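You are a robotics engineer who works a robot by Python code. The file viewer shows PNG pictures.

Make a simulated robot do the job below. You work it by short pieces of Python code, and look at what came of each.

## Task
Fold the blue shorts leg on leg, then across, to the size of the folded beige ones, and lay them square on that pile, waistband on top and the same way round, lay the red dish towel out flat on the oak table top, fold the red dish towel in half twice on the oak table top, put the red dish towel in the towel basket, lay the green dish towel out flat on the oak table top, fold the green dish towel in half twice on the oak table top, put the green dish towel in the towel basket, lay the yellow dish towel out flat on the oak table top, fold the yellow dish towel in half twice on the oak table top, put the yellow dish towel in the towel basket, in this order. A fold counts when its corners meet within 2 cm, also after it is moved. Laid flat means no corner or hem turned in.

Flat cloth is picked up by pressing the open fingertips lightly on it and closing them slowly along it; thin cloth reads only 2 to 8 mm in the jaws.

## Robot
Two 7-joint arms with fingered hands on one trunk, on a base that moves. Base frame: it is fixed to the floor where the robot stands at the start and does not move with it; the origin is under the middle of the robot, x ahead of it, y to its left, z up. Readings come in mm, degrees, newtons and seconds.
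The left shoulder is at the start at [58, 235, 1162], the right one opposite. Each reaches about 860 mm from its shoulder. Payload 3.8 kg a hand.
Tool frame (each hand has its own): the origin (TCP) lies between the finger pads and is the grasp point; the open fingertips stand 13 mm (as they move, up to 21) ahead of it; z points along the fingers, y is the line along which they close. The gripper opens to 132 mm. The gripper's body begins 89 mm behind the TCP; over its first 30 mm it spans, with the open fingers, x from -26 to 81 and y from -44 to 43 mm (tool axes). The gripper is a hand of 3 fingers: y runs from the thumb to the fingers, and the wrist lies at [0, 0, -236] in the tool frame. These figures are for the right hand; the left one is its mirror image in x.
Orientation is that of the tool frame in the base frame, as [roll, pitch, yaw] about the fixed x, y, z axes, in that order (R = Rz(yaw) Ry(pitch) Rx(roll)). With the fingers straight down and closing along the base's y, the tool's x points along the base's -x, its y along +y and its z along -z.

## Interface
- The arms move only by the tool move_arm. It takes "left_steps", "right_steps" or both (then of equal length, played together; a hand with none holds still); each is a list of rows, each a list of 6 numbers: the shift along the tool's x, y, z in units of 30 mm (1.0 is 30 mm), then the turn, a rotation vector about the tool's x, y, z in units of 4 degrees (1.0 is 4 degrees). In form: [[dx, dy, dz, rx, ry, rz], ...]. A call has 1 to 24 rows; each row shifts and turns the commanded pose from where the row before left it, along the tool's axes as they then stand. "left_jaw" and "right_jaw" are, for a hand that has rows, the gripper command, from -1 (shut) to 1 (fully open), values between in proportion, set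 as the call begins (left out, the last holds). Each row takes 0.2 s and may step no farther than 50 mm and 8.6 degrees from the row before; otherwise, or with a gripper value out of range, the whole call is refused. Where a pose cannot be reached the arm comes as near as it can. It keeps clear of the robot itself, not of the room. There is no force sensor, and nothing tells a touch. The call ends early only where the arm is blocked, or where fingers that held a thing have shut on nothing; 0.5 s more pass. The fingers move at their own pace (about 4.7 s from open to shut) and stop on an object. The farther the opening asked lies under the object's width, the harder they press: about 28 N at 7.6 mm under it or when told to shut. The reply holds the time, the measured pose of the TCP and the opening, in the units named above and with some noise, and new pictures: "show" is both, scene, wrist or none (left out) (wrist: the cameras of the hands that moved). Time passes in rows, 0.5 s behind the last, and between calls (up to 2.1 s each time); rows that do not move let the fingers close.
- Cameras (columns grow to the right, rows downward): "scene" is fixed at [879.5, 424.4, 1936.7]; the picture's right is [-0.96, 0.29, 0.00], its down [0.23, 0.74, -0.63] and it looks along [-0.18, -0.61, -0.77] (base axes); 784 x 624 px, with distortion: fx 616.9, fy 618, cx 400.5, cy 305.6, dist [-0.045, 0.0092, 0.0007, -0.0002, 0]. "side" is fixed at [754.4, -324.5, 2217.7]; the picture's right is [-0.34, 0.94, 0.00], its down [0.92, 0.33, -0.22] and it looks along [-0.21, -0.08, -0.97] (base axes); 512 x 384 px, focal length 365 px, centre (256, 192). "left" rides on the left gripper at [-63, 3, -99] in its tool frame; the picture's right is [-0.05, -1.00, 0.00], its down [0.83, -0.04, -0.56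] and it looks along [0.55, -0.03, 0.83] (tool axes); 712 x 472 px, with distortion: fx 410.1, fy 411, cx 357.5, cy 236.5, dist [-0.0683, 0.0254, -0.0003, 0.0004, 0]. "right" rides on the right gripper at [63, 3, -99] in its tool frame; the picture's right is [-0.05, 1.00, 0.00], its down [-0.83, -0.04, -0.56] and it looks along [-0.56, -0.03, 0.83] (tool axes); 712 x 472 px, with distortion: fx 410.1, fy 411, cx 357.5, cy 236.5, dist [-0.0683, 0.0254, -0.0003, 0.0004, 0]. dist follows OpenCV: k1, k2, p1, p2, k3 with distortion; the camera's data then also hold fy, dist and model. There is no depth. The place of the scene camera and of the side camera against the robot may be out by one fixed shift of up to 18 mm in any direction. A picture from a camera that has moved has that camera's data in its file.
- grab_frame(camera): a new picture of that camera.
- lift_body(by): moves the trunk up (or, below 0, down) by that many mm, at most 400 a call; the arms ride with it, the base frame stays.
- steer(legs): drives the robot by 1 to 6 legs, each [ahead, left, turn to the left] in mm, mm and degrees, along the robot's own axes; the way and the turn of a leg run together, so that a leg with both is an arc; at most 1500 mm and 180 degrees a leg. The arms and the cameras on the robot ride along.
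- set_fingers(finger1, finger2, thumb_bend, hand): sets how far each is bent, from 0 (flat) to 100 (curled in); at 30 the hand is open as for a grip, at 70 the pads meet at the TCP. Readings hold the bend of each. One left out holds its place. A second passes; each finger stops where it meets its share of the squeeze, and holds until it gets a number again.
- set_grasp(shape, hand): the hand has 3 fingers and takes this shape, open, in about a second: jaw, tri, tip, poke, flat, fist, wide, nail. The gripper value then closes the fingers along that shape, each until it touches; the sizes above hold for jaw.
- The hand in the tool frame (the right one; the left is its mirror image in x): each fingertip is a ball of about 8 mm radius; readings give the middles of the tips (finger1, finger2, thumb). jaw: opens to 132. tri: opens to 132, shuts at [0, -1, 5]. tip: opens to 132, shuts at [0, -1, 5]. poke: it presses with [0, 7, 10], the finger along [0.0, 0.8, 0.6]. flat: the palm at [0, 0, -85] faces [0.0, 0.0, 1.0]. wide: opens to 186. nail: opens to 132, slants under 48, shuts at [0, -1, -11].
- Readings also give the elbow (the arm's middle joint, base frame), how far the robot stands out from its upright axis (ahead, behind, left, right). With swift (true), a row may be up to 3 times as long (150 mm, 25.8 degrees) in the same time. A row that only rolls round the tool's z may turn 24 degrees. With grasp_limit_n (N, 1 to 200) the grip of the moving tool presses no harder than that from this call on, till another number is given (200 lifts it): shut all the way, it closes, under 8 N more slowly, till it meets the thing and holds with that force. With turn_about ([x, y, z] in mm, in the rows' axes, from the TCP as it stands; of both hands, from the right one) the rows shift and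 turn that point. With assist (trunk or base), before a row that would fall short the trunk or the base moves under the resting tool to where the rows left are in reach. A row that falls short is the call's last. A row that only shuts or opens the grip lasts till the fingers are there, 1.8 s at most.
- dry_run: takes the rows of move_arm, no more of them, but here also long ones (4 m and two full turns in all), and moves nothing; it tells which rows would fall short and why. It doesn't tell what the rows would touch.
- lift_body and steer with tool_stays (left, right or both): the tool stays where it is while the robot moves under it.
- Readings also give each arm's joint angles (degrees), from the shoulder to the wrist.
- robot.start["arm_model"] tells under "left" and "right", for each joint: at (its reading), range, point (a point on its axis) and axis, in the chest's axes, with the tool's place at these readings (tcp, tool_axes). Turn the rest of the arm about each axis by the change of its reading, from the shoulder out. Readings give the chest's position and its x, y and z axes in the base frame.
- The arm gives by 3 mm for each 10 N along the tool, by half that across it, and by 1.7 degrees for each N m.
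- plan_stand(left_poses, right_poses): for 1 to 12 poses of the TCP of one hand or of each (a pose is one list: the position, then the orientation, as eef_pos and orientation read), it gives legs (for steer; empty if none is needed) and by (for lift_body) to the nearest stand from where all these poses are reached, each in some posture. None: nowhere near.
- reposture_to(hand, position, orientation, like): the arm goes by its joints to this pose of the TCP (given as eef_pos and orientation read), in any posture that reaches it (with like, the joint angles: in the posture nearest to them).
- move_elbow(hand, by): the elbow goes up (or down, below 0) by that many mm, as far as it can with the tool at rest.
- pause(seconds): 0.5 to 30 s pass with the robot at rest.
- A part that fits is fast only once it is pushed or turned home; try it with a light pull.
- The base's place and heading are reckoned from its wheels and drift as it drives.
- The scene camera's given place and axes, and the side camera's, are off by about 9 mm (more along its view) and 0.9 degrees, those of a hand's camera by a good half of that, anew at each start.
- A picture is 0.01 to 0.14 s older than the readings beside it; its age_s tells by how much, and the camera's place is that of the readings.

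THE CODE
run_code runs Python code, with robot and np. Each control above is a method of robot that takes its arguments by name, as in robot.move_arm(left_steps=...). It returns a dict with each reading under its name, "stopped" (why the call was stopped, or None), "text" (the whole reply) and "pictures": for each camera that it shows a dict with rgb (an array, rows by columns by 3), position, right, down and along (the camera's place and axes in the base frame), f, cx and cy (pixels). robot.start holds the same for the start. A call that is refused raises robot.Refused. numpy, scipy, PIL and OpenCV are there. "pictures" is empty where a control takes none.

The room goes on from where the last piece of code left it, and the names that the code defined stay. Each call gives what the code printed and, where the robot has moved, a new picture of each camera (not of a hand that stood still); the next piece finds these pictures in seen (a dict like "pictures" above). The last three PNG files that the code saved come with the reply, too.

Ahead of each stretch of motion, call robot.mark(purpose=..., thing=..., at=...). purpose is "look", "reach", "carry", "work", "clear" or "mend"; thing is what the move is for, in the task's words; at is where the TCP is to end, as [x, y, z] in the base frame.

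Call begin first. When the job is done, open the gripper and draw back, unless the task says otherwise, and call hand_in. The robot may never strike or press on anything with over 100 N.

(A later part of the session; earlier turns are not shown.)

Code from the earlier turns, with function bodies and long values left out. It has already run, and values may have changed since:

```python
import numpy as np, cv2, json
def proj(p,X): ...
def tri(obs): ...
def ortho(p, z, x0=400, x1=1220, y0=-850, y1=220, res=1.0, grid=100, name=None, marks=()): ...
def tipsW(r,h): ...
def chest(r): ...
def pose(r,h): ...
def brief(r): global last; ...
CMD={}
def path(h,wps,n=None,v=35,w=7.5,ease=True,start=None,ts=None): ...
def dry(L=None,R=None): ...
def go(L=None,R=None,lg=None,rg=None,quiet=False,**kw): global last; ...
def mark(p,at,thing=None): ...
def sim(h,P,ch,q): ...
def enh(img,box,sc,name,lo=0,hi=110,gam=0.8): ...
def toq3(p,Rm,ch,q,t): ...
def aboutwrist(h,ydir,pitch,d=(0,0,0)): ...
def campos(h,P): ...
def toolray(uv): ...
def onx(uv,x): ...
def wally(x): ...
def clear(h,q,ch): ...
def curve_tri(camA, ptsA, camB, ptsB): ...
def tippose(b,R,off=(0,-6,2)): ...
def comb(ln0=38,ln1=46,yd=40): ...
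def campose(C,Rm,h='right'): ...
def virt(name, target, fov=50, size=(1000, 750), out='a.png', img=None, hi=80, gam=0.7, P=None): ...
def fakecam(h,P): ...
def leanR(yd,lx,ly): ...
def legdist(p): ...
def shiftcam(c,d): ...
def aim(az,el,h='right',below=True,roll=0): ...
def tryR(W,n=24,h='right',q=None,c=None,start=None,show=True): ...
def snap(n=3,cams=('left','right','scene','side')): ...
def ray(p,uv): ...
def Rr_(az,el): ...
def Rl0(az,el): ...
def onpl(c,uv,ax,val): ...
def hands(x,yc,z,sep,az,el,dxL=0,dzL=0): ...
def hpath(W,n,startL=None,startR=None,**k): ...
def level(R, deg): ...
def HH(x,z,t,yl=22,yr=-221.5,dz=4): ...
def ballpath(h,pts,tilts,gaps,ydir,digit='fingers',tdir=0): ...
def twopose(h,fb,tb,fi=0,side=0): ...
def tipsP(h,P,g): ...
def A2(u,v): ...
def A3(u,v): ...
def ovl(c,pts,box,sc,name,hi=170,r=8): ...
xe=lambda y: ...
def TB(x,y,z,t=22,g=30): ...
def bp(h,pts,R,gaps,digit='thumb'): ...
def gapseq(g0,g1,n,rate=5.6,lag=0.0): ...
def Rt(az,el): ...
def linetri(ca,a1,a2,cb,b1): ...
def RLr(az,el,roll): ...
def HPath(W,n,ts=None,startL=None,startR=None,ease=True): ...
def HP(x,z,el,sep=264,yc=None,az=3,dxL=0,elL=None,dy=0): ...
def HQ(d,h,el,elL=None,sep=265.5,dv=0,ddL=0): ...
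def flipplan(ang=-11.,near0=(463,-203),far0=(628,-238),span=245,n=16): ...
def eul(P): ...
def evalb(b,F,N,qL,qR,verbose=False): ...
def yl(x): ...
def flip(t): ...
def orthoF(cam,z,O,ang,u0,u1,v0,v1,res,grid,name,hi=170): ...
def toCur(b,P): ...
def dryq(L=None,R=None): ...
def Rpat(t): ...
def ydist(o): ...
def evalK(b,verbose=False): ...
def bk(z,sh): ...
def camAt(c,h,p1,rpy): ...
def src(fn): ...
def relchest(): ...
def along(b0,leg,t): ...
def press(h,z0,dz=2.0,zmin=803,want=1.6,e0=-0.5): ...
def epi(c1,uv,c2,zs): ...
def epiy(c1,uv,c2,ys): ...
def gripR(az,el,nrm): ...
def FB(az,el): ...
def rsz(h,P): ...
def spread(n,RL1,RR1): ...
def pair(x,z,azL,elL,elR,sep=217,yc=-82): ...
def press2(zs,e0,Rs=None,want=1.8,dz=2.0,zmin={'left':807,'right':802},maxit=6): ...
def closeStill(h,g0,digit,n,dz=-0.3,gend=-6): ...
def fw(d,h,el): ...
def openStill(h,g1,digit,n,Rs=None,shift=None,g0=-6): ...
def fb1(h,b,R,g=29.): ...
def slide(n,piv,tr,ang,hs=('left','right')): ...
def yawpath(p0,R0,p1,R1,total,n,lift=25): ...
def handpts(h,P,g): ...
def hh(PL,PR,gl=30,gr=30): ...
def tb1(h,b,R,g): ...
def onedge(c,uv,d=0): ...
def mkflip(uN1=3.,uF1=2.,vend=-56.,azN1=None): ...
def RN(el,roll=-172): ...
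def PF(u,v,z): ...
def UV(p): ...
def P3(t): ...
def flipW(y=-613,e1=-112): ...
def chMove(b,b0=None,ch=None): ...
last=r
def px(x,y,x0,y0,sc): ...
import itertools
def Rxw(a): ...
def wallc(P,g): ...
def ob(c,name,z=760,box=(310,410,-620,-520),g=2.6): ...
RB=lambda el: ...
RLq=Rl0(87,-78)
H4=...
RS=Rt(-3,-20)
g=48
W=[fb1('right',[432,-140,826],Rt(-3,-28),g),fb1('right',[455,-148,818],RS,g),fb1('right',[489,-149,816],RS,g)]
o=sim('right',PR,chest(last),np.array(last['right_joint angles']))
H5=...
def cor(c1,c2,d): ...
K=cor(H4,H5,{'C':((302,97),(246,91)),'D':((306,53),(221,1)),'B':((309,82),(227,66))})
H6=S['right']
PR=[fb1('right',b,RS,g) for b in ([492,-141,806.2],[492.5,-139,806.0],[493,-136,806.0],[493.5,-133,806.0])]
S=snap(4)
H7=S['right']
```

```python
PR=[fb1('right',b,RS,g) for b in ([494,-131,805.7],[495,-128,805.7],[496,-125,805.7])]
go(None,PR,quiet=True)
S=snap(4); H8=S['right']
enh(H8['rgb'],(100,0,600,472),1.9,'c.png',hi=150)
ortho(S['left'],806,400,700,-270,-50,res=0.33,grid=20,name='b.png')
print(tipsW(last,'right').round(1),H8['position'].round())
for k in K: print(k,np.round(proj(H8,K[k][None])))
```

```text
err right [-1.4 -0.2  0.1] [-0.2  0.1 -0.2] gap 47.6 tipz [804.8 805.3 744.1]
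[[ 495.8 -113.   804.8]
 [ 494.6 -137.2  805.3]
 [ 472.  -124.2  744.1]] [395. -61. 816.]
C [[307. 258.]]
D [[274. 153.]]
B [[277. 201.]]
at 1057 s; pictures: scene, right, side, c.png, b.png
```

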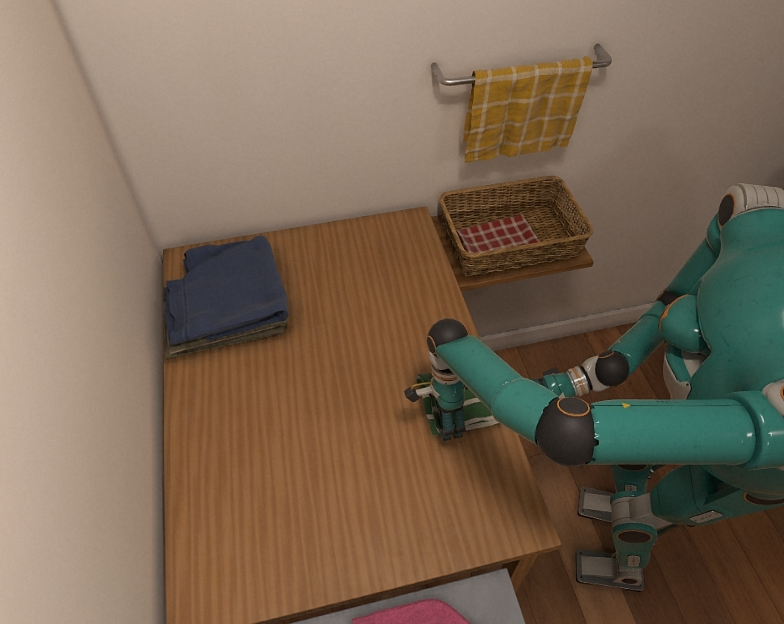

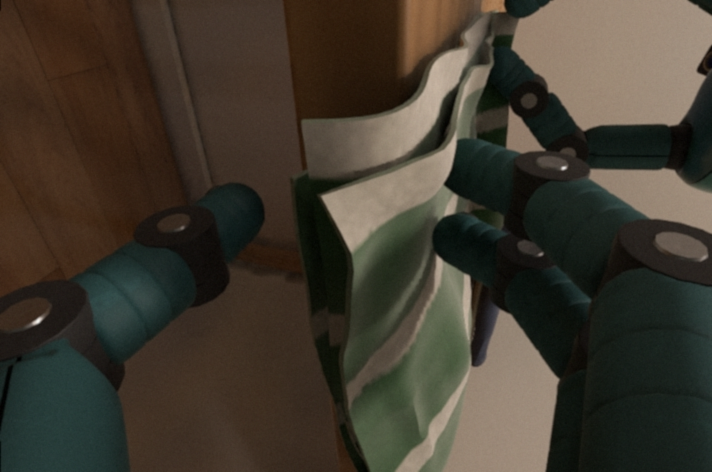

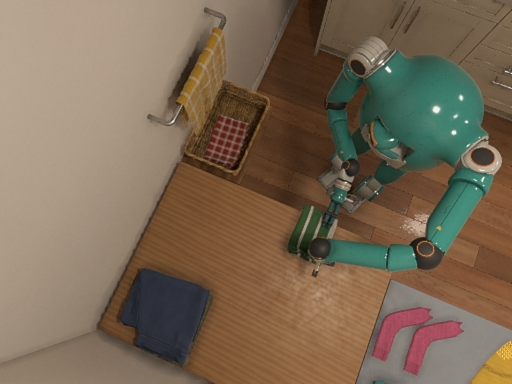

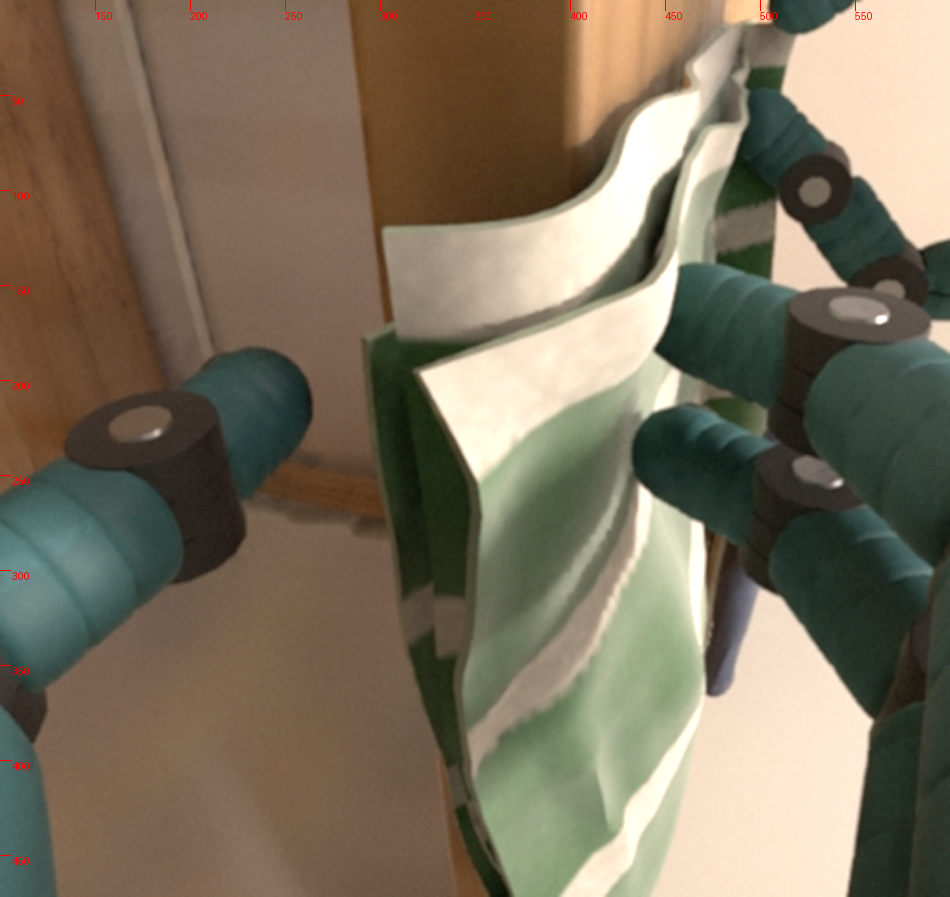

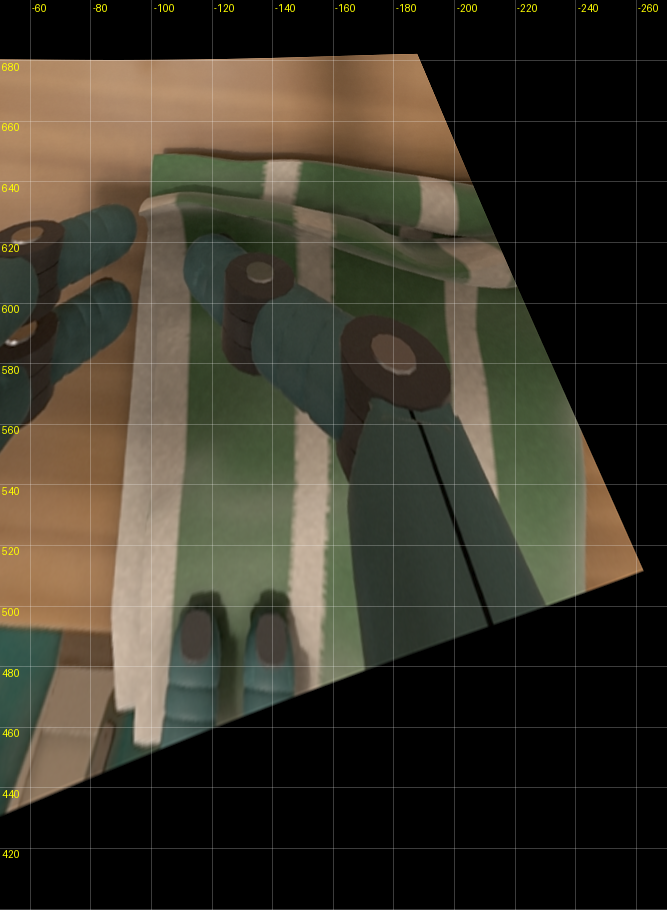

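```python
PR=[fb1('right',b,RS,g) for b in ([496,-125,811],[495,-115,816],[494,-96,817],[493,-80,814],[493,-75,809],[493,-75,805])]
mark('mend',PR[-1][0])
go(None,PR,quiet=True)
S=snap(3); enh(S['right']['rgb'],(200,100,600,472),2.2,'c.png',hi=150)
ortho(S['left'],806,420,660,-200,-40,res=0.3,grid=10,name='b.png')
print(tipsW(last,'right').round(1))
```

```text
err right [-1.6 -0.6 -0. ] [-0.2  0.2 -0.2] gap 47.6 tipz [804.  804.4 743.3]
[[492.6 -63.4 804. ]
 [491.4 -87.6 804.4]
 [468.7 -74.6 743.3]]
at 1058 s; pictures: scene, right, side, c.png, b.png
```

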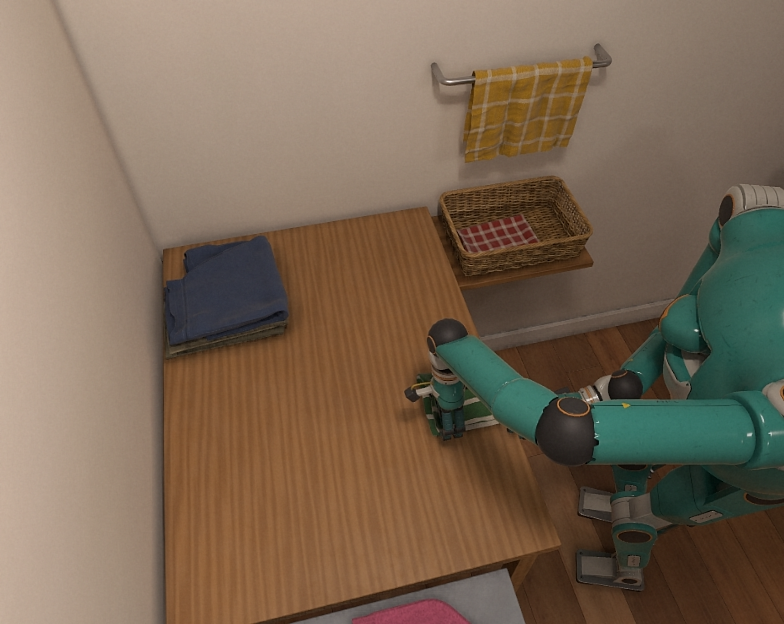

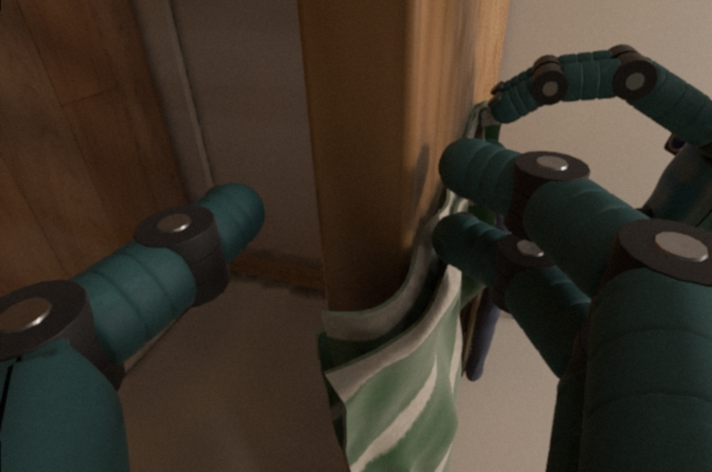

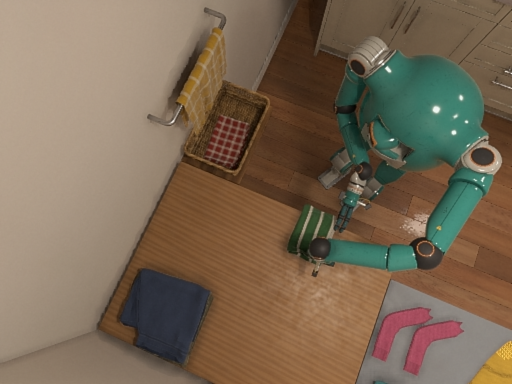

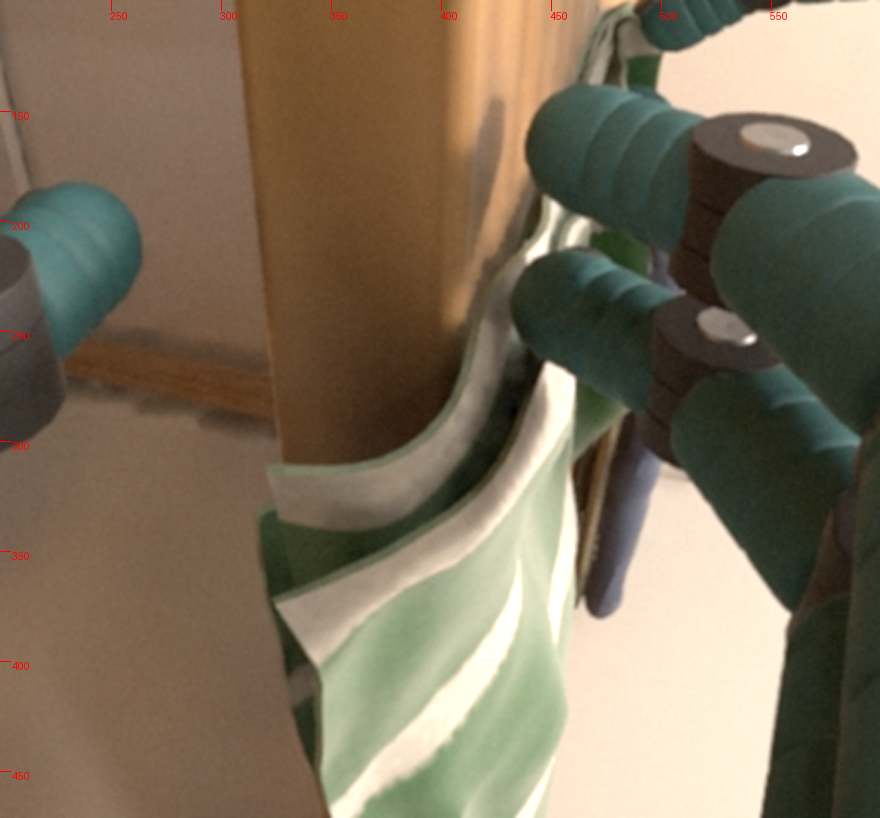

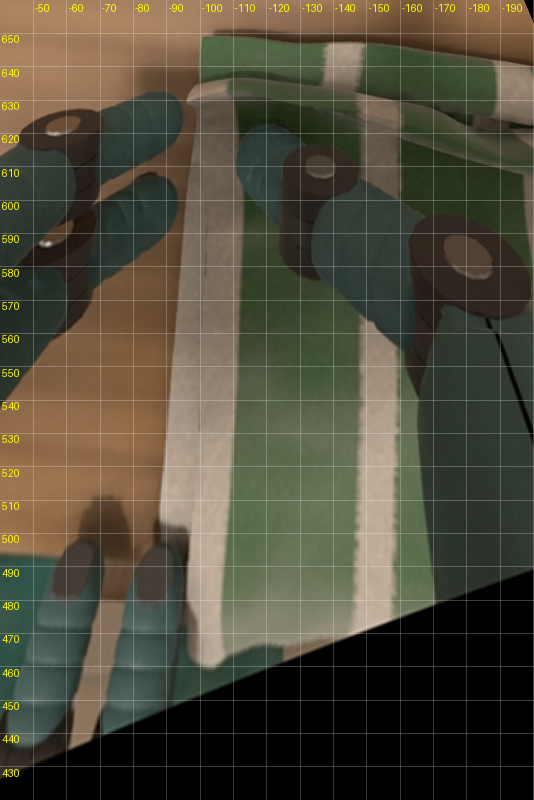

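```python
PR=[fb1('right',b,RS,g) for b in ([493,-77,803],[493,-77,799.5])]
go(None,PR,quiet=True)
print(tipsW(last,'right').round(1))
p0=CMD['left'][0].copy()
PL=[(p0+np.array([9,0,0.2])*t,RLq) for t in (0.2,0.5,0.8,1.0)]
mark('mend',PL[-1][0])
go(PL,None,quiet=True)
S=snap(3); H9=S['right']; enh(S['right']['rgb'],(200,100,600,472),2.2,'c.png',hi=150)
ortho(S['left'],806,420,680,-240,-40,res=0.3,grid=10,name='b.png')
print(tipsW(last,'right').round(1),tipsW(last,'left').round(1))
```

```text
err right [-1.3 -0.4  0.6] [-0.2  0.  -0.2] gap 48.4 tipz [799.1 800.8 738.4]
[[492.9 -65.2 799.1]
 [491.8 -90.2 800.8]
 [469.1 -76.4 738.4]]
  err left [-0.4 -0.2  0.8] [-0.3  0.1 -0.1] gap 14.8 tipz [820.5 821.  815.1]
[[493.  -65.4 799.2]
 [491.4 -90.7 800.8]
 [469.3 -76.6 738.5]] [[ 640.3  -91.2  820.5]
 [ 615.9  -89.7  821. ]
 [ 626.8 -121.5  815.1]]
at 1060 s; pictures: scene, right, left, side, c.png, b.png
```

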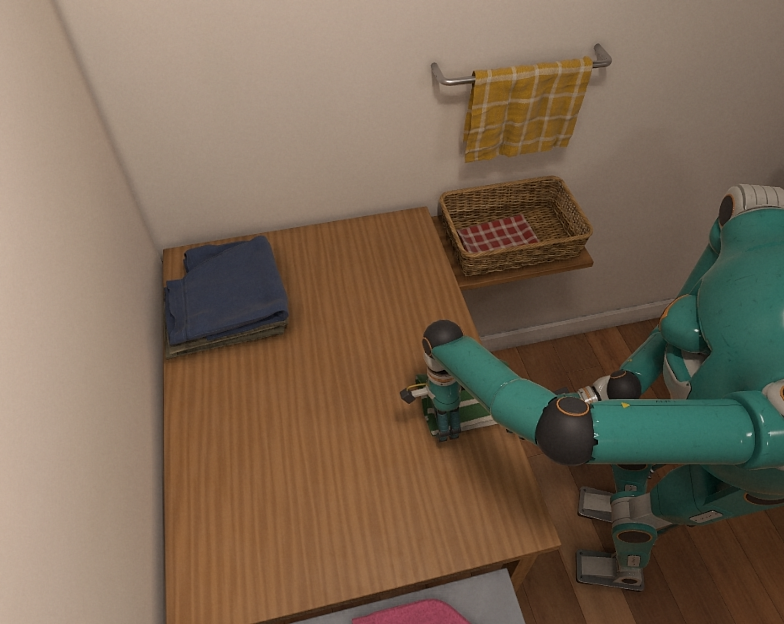

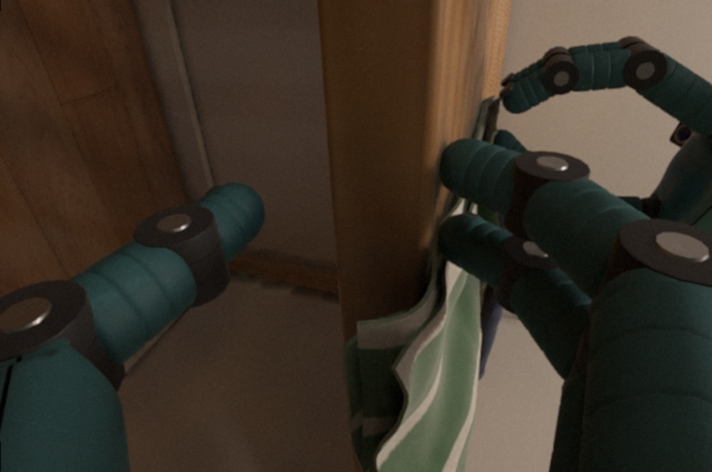

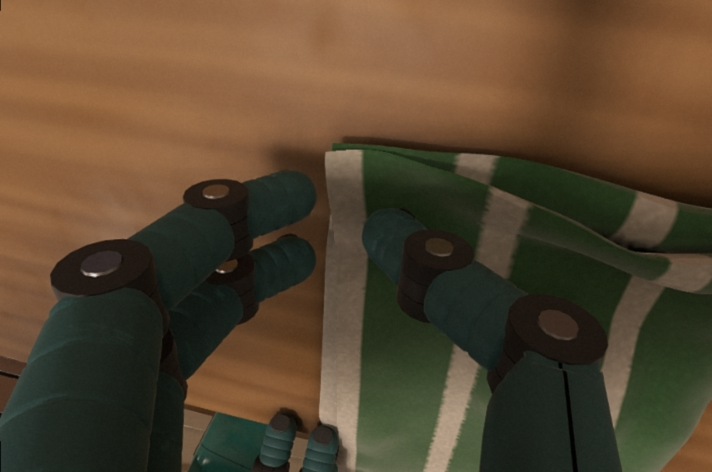

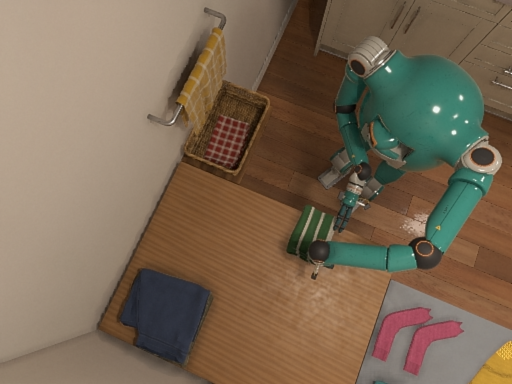

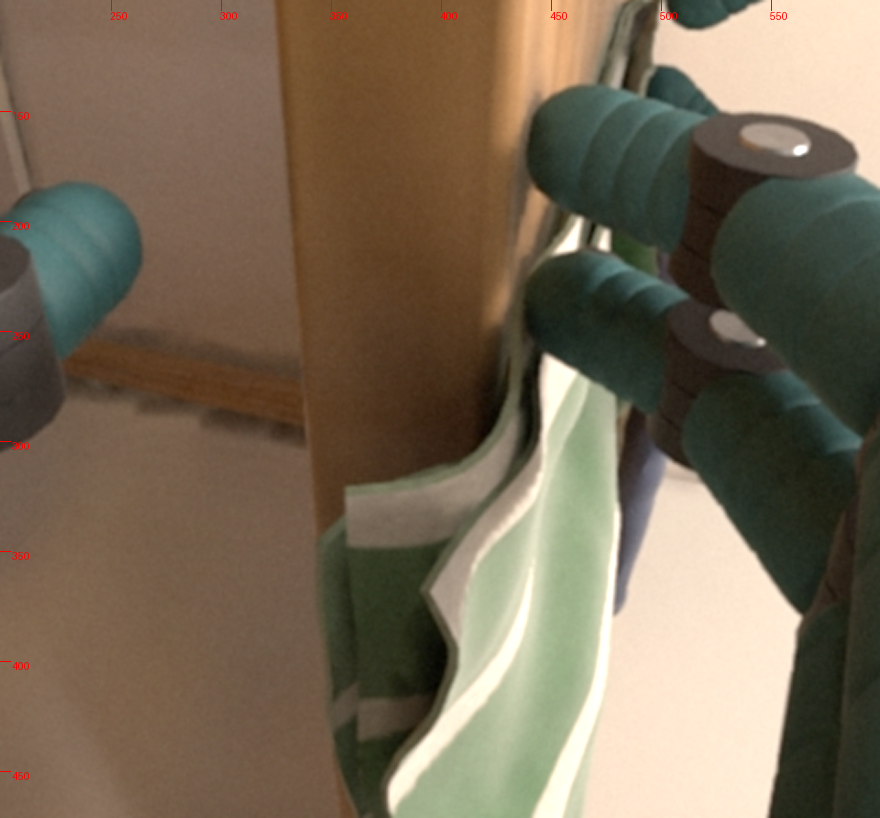

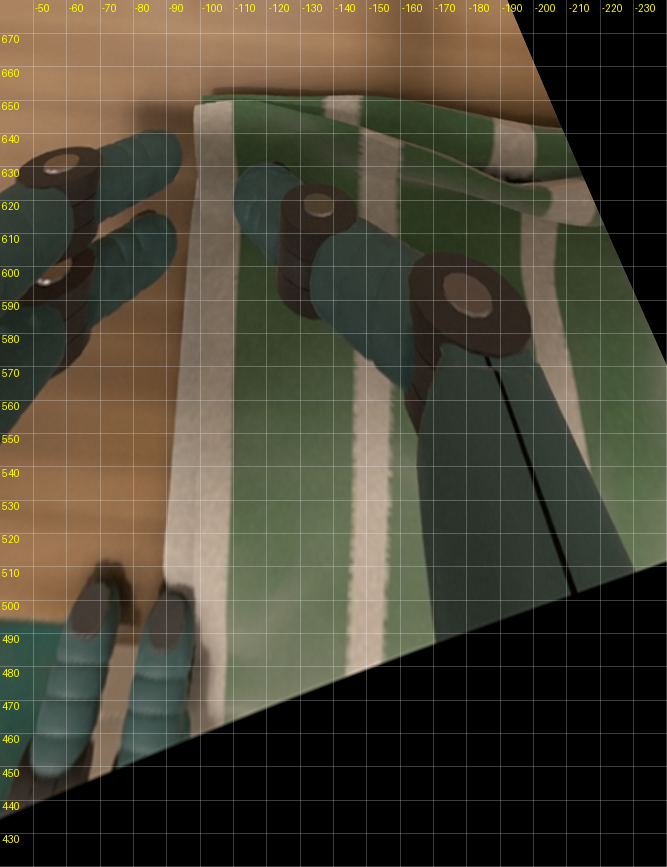

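```python
g=56; yy=-136
W=[fb1('right',[492,-78,812],RS,48),fb1('right',[488,-105,820],RS,53),tb1('right',[465,yy,752],RS,g),tb1('right',[467.5,yy,764],RS,g),tb1('right',[467.5,yy,787],RS,g)]
PR=path('right',W,n=13,ts=np.cumsum([2,2.5,2.5,2,4]))
print([tipsP('right',P,g)[[2,0]].round().tolist() for P in PR], min(hh([CMD['left']]*13,PR,14,g)))
mark('reach',PR[-1][0])
go(None,PR,rg=g,quiet=True)
S=snap(3); enh(S['right']['rgb'],(0,0,600,472),1.6,'c.png',hi=150)
ortho(S['left'],806,420,680,-240,-40,res=0.3,grid=10,name='b.png')
print(tipsW(last,'right').round(1))
```

```text
[[[469.0, -76.0, 739.0], [495.0, -65.0, 807.0]], [[469.0, -76.0, 746.0], [494.0, -66.0, 814.0]], [[467.0, -81.0, 750.0], [493.0, -70.0, 818.0]], [[464.0, -94.0, 752.0], [490.0, -84.0, 820.0]], [[463.0, -109.0, 753.0], [489.0, -98.0, 821.0]], [[464.0, -127.0, 752.0], [490.0, -116.0, 820.0]], [[465.0, -136.0, 752.0], [490.0, -125.0, 820.0]], [[466.0, -136.0, 757.0], [492.0, -125.0, 825.0]], [[467.0, -136.0, 765.0], [493.0, -125.0, 833.0]], [[467.0, -136.0, 771.0], [493.0, -125.0, 839.0]], [[467.0, -136.0, 777.0], [493.0, -125.0, 845.0]], [[467.0, -136.0, 784.0], [493.0, -125.0, 852.0]], [[467.0, -136.0, 787.0], [493.0, -125.0, 855.0]]] 84
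  err right [-1.4 -0.7  0.1] [-0.2  0.1 -0.1] gap 55.4 tipz [855.5 853.9 787.5]
[[ 491.8 -125.8  855.5]
 [ 490.3 -149.9  853.9]
 [ 464.6 -135.6  787.5]]
at 1063 s; pictures: scene, right, side, c.png, b.png
```

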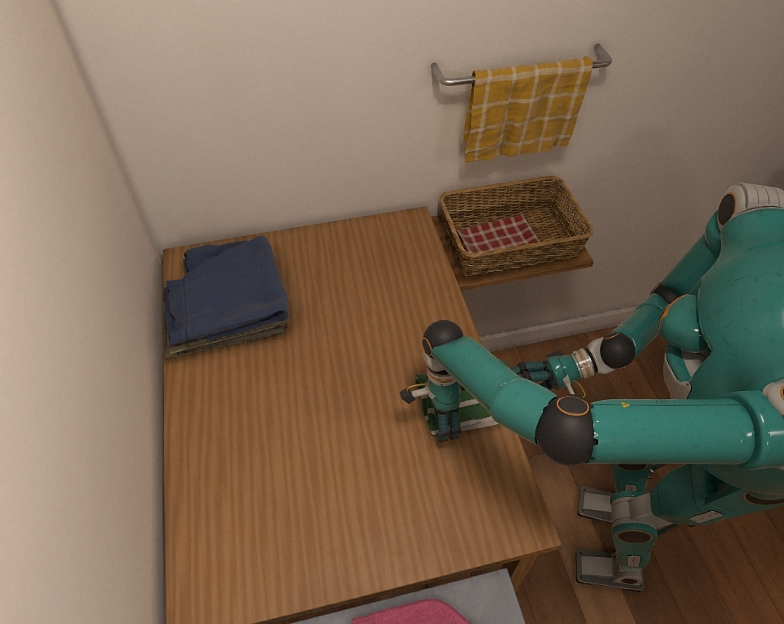

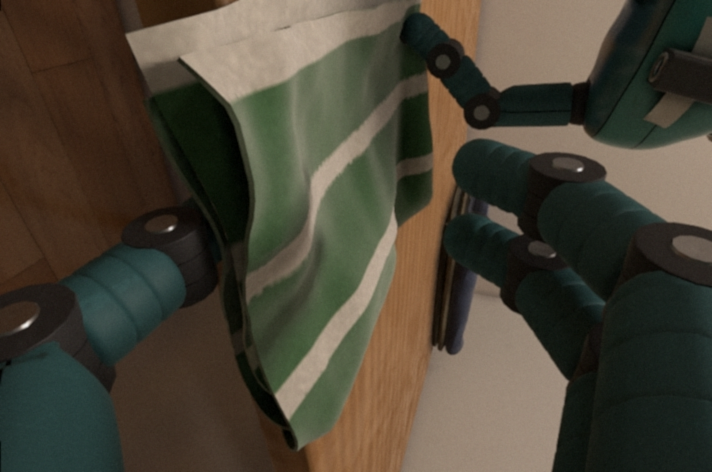

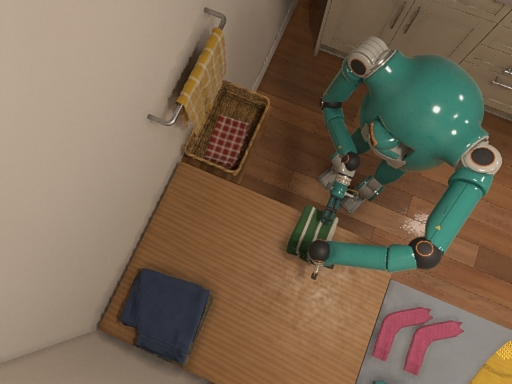

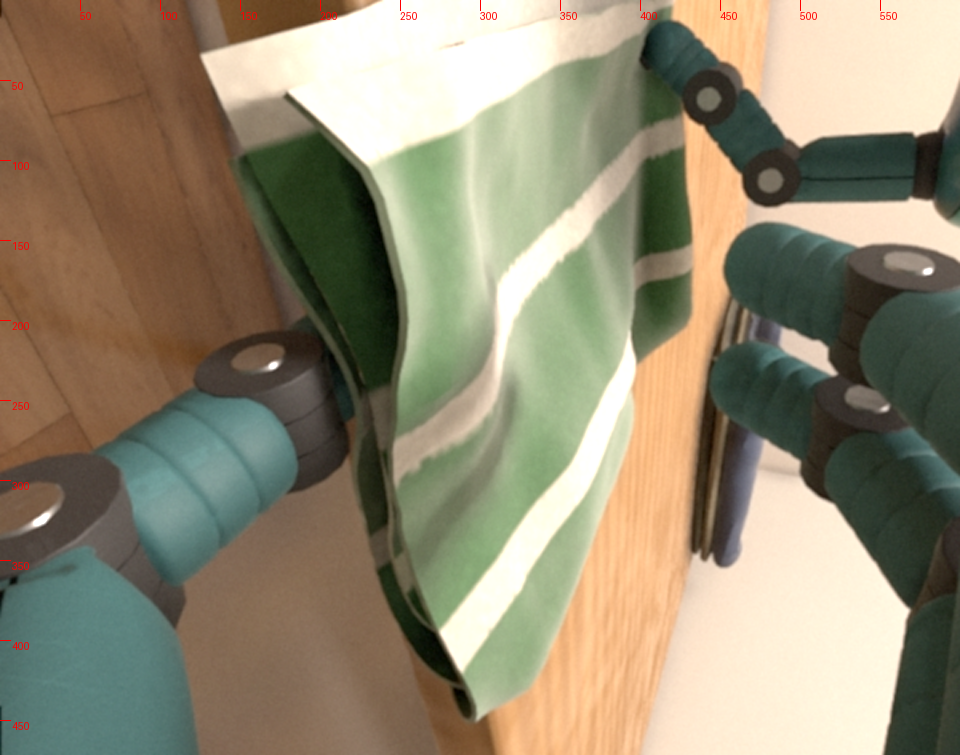

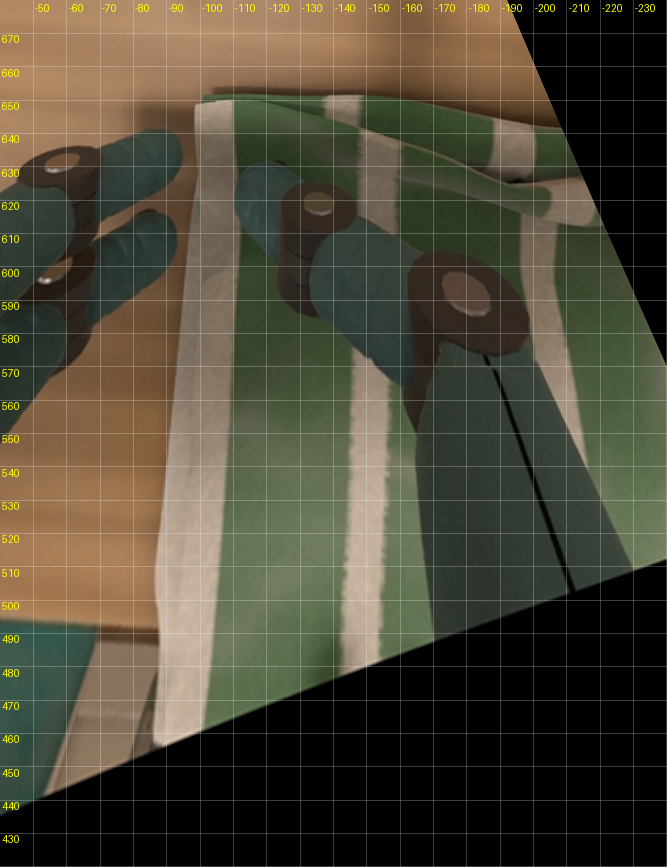

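```python
PR=closeStill('right',55.4,'thumb',12,dz=2.0,gend=-3)
PR=[(p+np.array([2.0*min(1,(i+1)/6),0,0]),R) for i,(p,R) in enumerate(PR)]
go(None,PR,rg=0,quiet=True)
S=snap(5,('right',)); H10=S['right']; enh(H10['rgb'],(150,0,500,472),2.2,'c.png',hi=110,gam=0.65)
print(tipsW(last,'right').round(1),last['right_fingertips'])
```

```text
err right [-0.5  0.1 11.9] [ 0.1 -1.5 -0. ] gap 0.0 tipz [812.2 811.2 798.6]
[[ 476.  -125.1  812.2]
 [ 473.5 -148.   811.2]
 [ 469.3 -135.2  798.6]] [[11.2, 5.5, 6.9], [-11.8, 4.3, 6.0], [0.7, -9.3, 5.4]]
at 1071 s; pictures: scene, right, side, c.png
```

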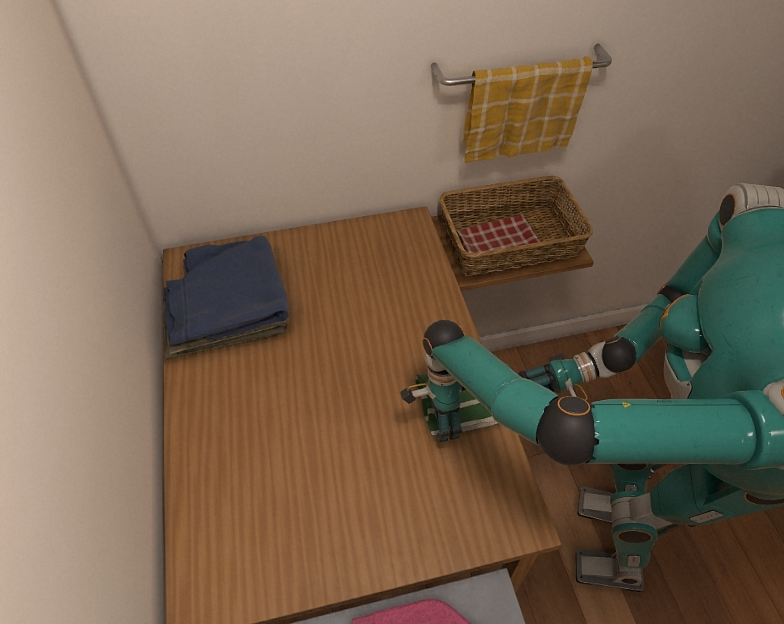

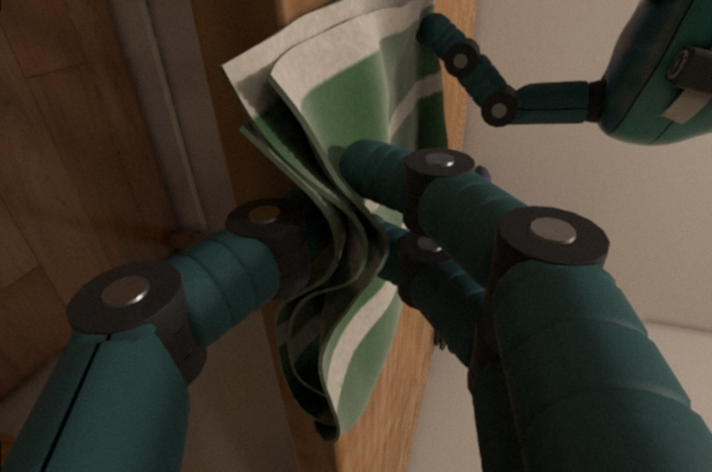

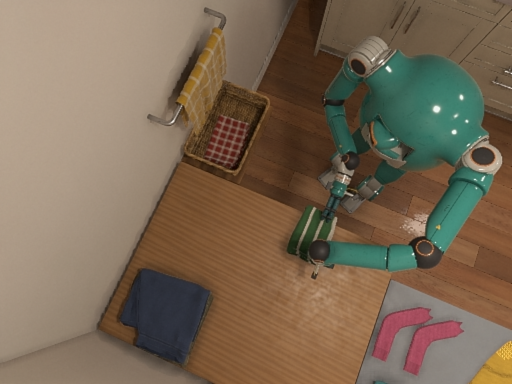

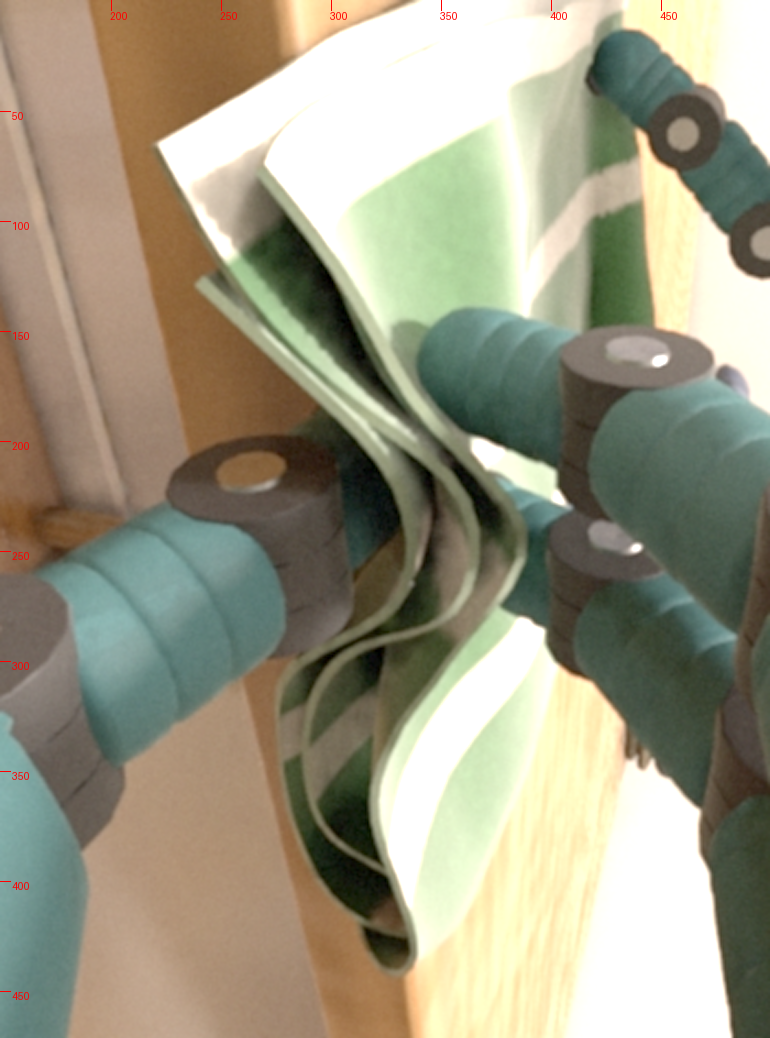

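```python
print(last['text'][:2500])
```

```text
t: 1070.5
left_eef_pos: [626.5, -106.0, 822.1]
left_orientation: [168.3, 0.0, 176.9]
left_finger_gap: 13.3
left_shape: tip
left_bend: [66.0, 66.0, 67.0]
left_fingertips: [[-12.2, 15.0, 5.1], [12.3, 15.2, 4.7], [0.4, -16.3, 4.9]]
left_joint angles: [103.2, 40.1, -97.3, 70.3, -81.9, 79.6, -13.8]
left_elbow: [541.0, 113.1, 1158.0]
right_eef_pos: [467.1, -135.8, 809.1]
right_orientation: [108.5, -0.2, 87.0]
right_finger_gap: 0.0
right_shape: jaw
right_bend: [70.0, 71.0, 70.0]
right_fingertips: [[11.2, 5.5, 6.9], [-11.8, 4.3, 6.0], [0.7, -9.3, 5.4]]
right_joint angles: [18.5, 12.7, -48.6, 116.8, -32.7, -47.9, 41.9]
right_elbow: [-15.0, -260.0, 820.1]
right joints allow a turn about the tool's z of: [60.0, -340.0]
trunk travel left (down, up): [-441.0, 40.0]
robot x, y, heading: [62.0, 21.5, -28.9]
stands out: [650.0, 280.0, 390.0, 360.0]
chest position: [75.0, 16.4, 1146.0]
chest axes: [[0.8377, -0.4625, -0.2903], [0.4834, 0.8754, 0.0003], [0.254, -0.1406, 0.9569]]
at 1071 s; pictures: none, as the robot has not moved
```

```python
mark('mend',[467,-136,809])
r=robot.move_elbow(hand='right',by=230); last=r; brief(r)
CMD['right']=pose(r,'right')
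RLs=Rl0(87,-88)
W=[tb1('left',[622,-124,826],RLq,14),tb1('left',[597,-165,828],Rl0(87,-84),14),tb1('left',[596,-198,819],RLs,14),tb1('left',[625,-200,818.5],RLs,14),tb1('left',[652,-200,819],RLs,14),tb1('left',[655,-185,850],RLs,14),tb1('left',[640,-90,905],RLs,14)]
PL=path('left',W,n=20,ts=np.cumsum([1.5,3,2.5,3,3,2,4]))
print(min(hh(PL,[CMD['right']]*20,14,0)),rsz('left',PL))
if dry(PL,None):
    mark('mend',PL[-1][0])
    go(PL,None,quiet=True)
    S=snap(3)
    ortho(S['left'],806,420,700,-290,-60,res=0.35,grid=20,name='b.png')
    ortho(S['side'],806,420,700,-290,-60,res=0.35,grid=20,name='a.png')
```

```text
t 1073.0 stopped None base [61.9, 21.5, -28.9] chest [74.5, 15.9, 1146.1] trunk [-441.0, 40.0]
  left [626.2, -106.3, 822.5] [168.3, 0.0, 176.9] gap 14.4 q [103.  40. -97.  70. -82.  80. -14.] el [ 541.  113. 1158.]
  right [466.6, -137.8, 807.4] [108.3, 0.2, 86.6] gap 0.0 q [  90.   24. -117.  117.  -18.  -91.  122.] el [ 261. -373. 1047.]
86 ([6, 8, 13, 19, 16, 16, 15, 4, 10, 13, 10, 11, 9, 5, 20, 20, 23, 28, 33, 18], [0.0, 0.0, 2.0, 2.0, 2.0, 1.6, 1.6, 0.8, 0.0, 0.0, 0.0, 0.0, 0.0, 0.0, 0.0, 0.0, 0.0, 0.0, 0.0, 0.0])
every row is in reach
  err left [-0.1  0.6 -0. ] [-0.1 -0.2 -0.1] gap 14.4 tipz [905.5 905.9 905.1]
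at 1078 s; pictures: scene, left, side, b.png, a.png
```

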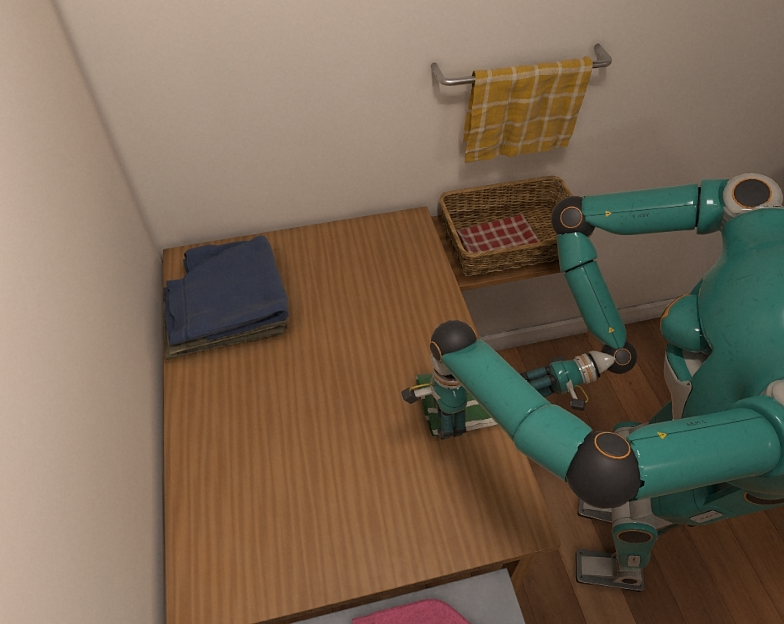

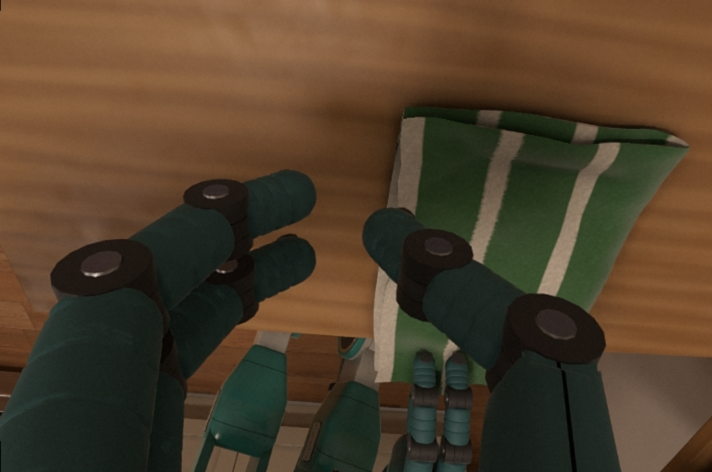

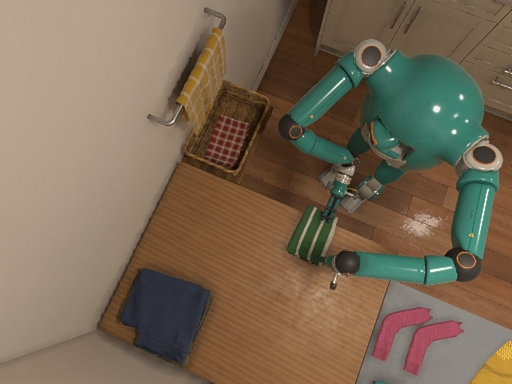

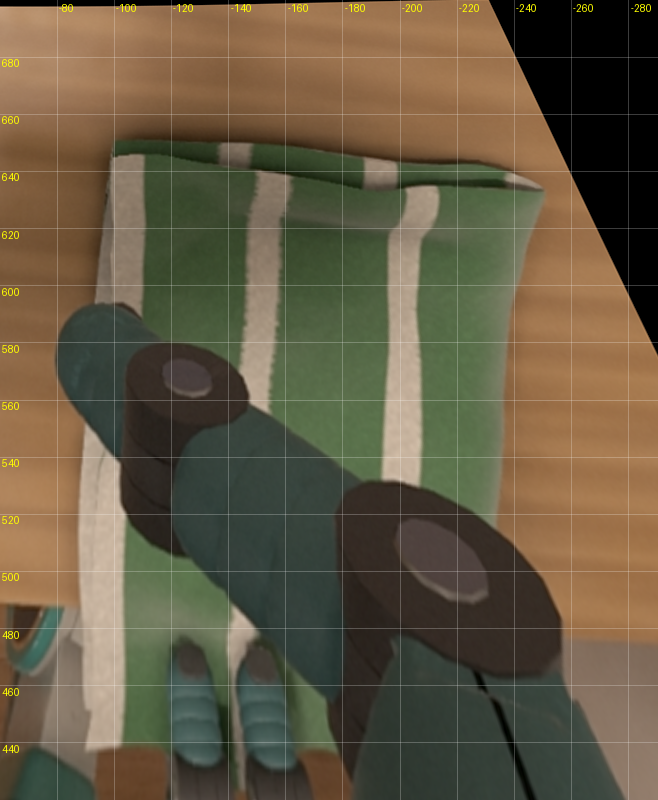

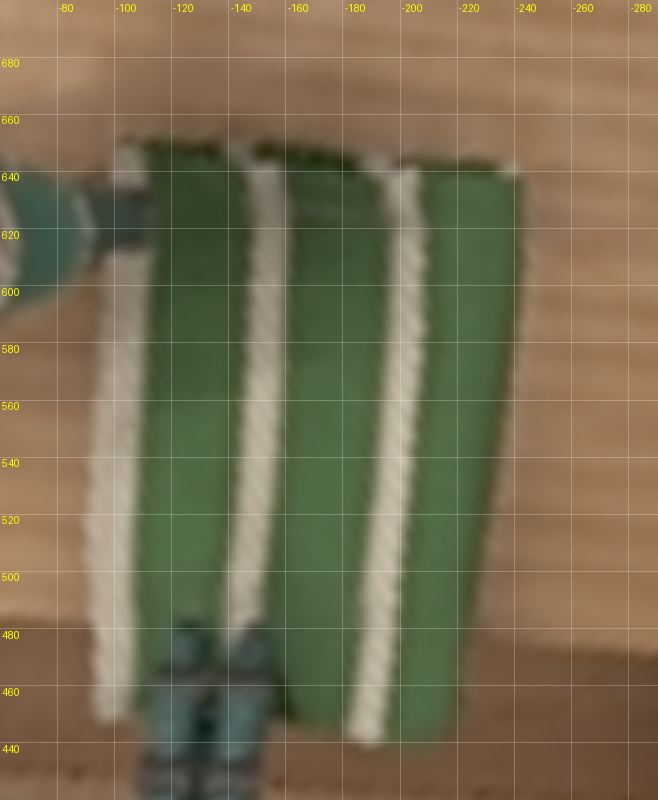

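```python
W=[(np.array([468,-137,830.]),Rt(-3,-19)),(np.array([482,-137,885.]),Rt(-3,-20))]
PR=path('right',W,n=8)
PL=path('left',[(np.array([640,50,945.]),Rl0(87,-88))],n=8)
mark('carry',PR[-1][0])
if dry(PL,PR):
    go(PL,PR,quiet=True)
    S=snap(5,('right',)); H11=S['right']; enh(H11['rgb'],(100,0,500,472),2.1,'c.png',hi=110,gam=0.65)
    print(last['right_fingertips'])
```

```text
every row is in reach
  err left [0.6 0.8 0.5] [-0.1 -0.2 -0.1] gap 14.4 tipz [940.9 941.3 940.5]
  err right [  2.2   0.8 -10.6] [0.2 1.8 0.5] gap 0.0 tipz [878.  876.7 865.1]
[[13.2, 6.7, 7.0], [-11.9, 5.1, 6.6], [-0.1, -8.1, 4.7]]
at 1081 s; pictures: scene, right, left, side, c.png
```

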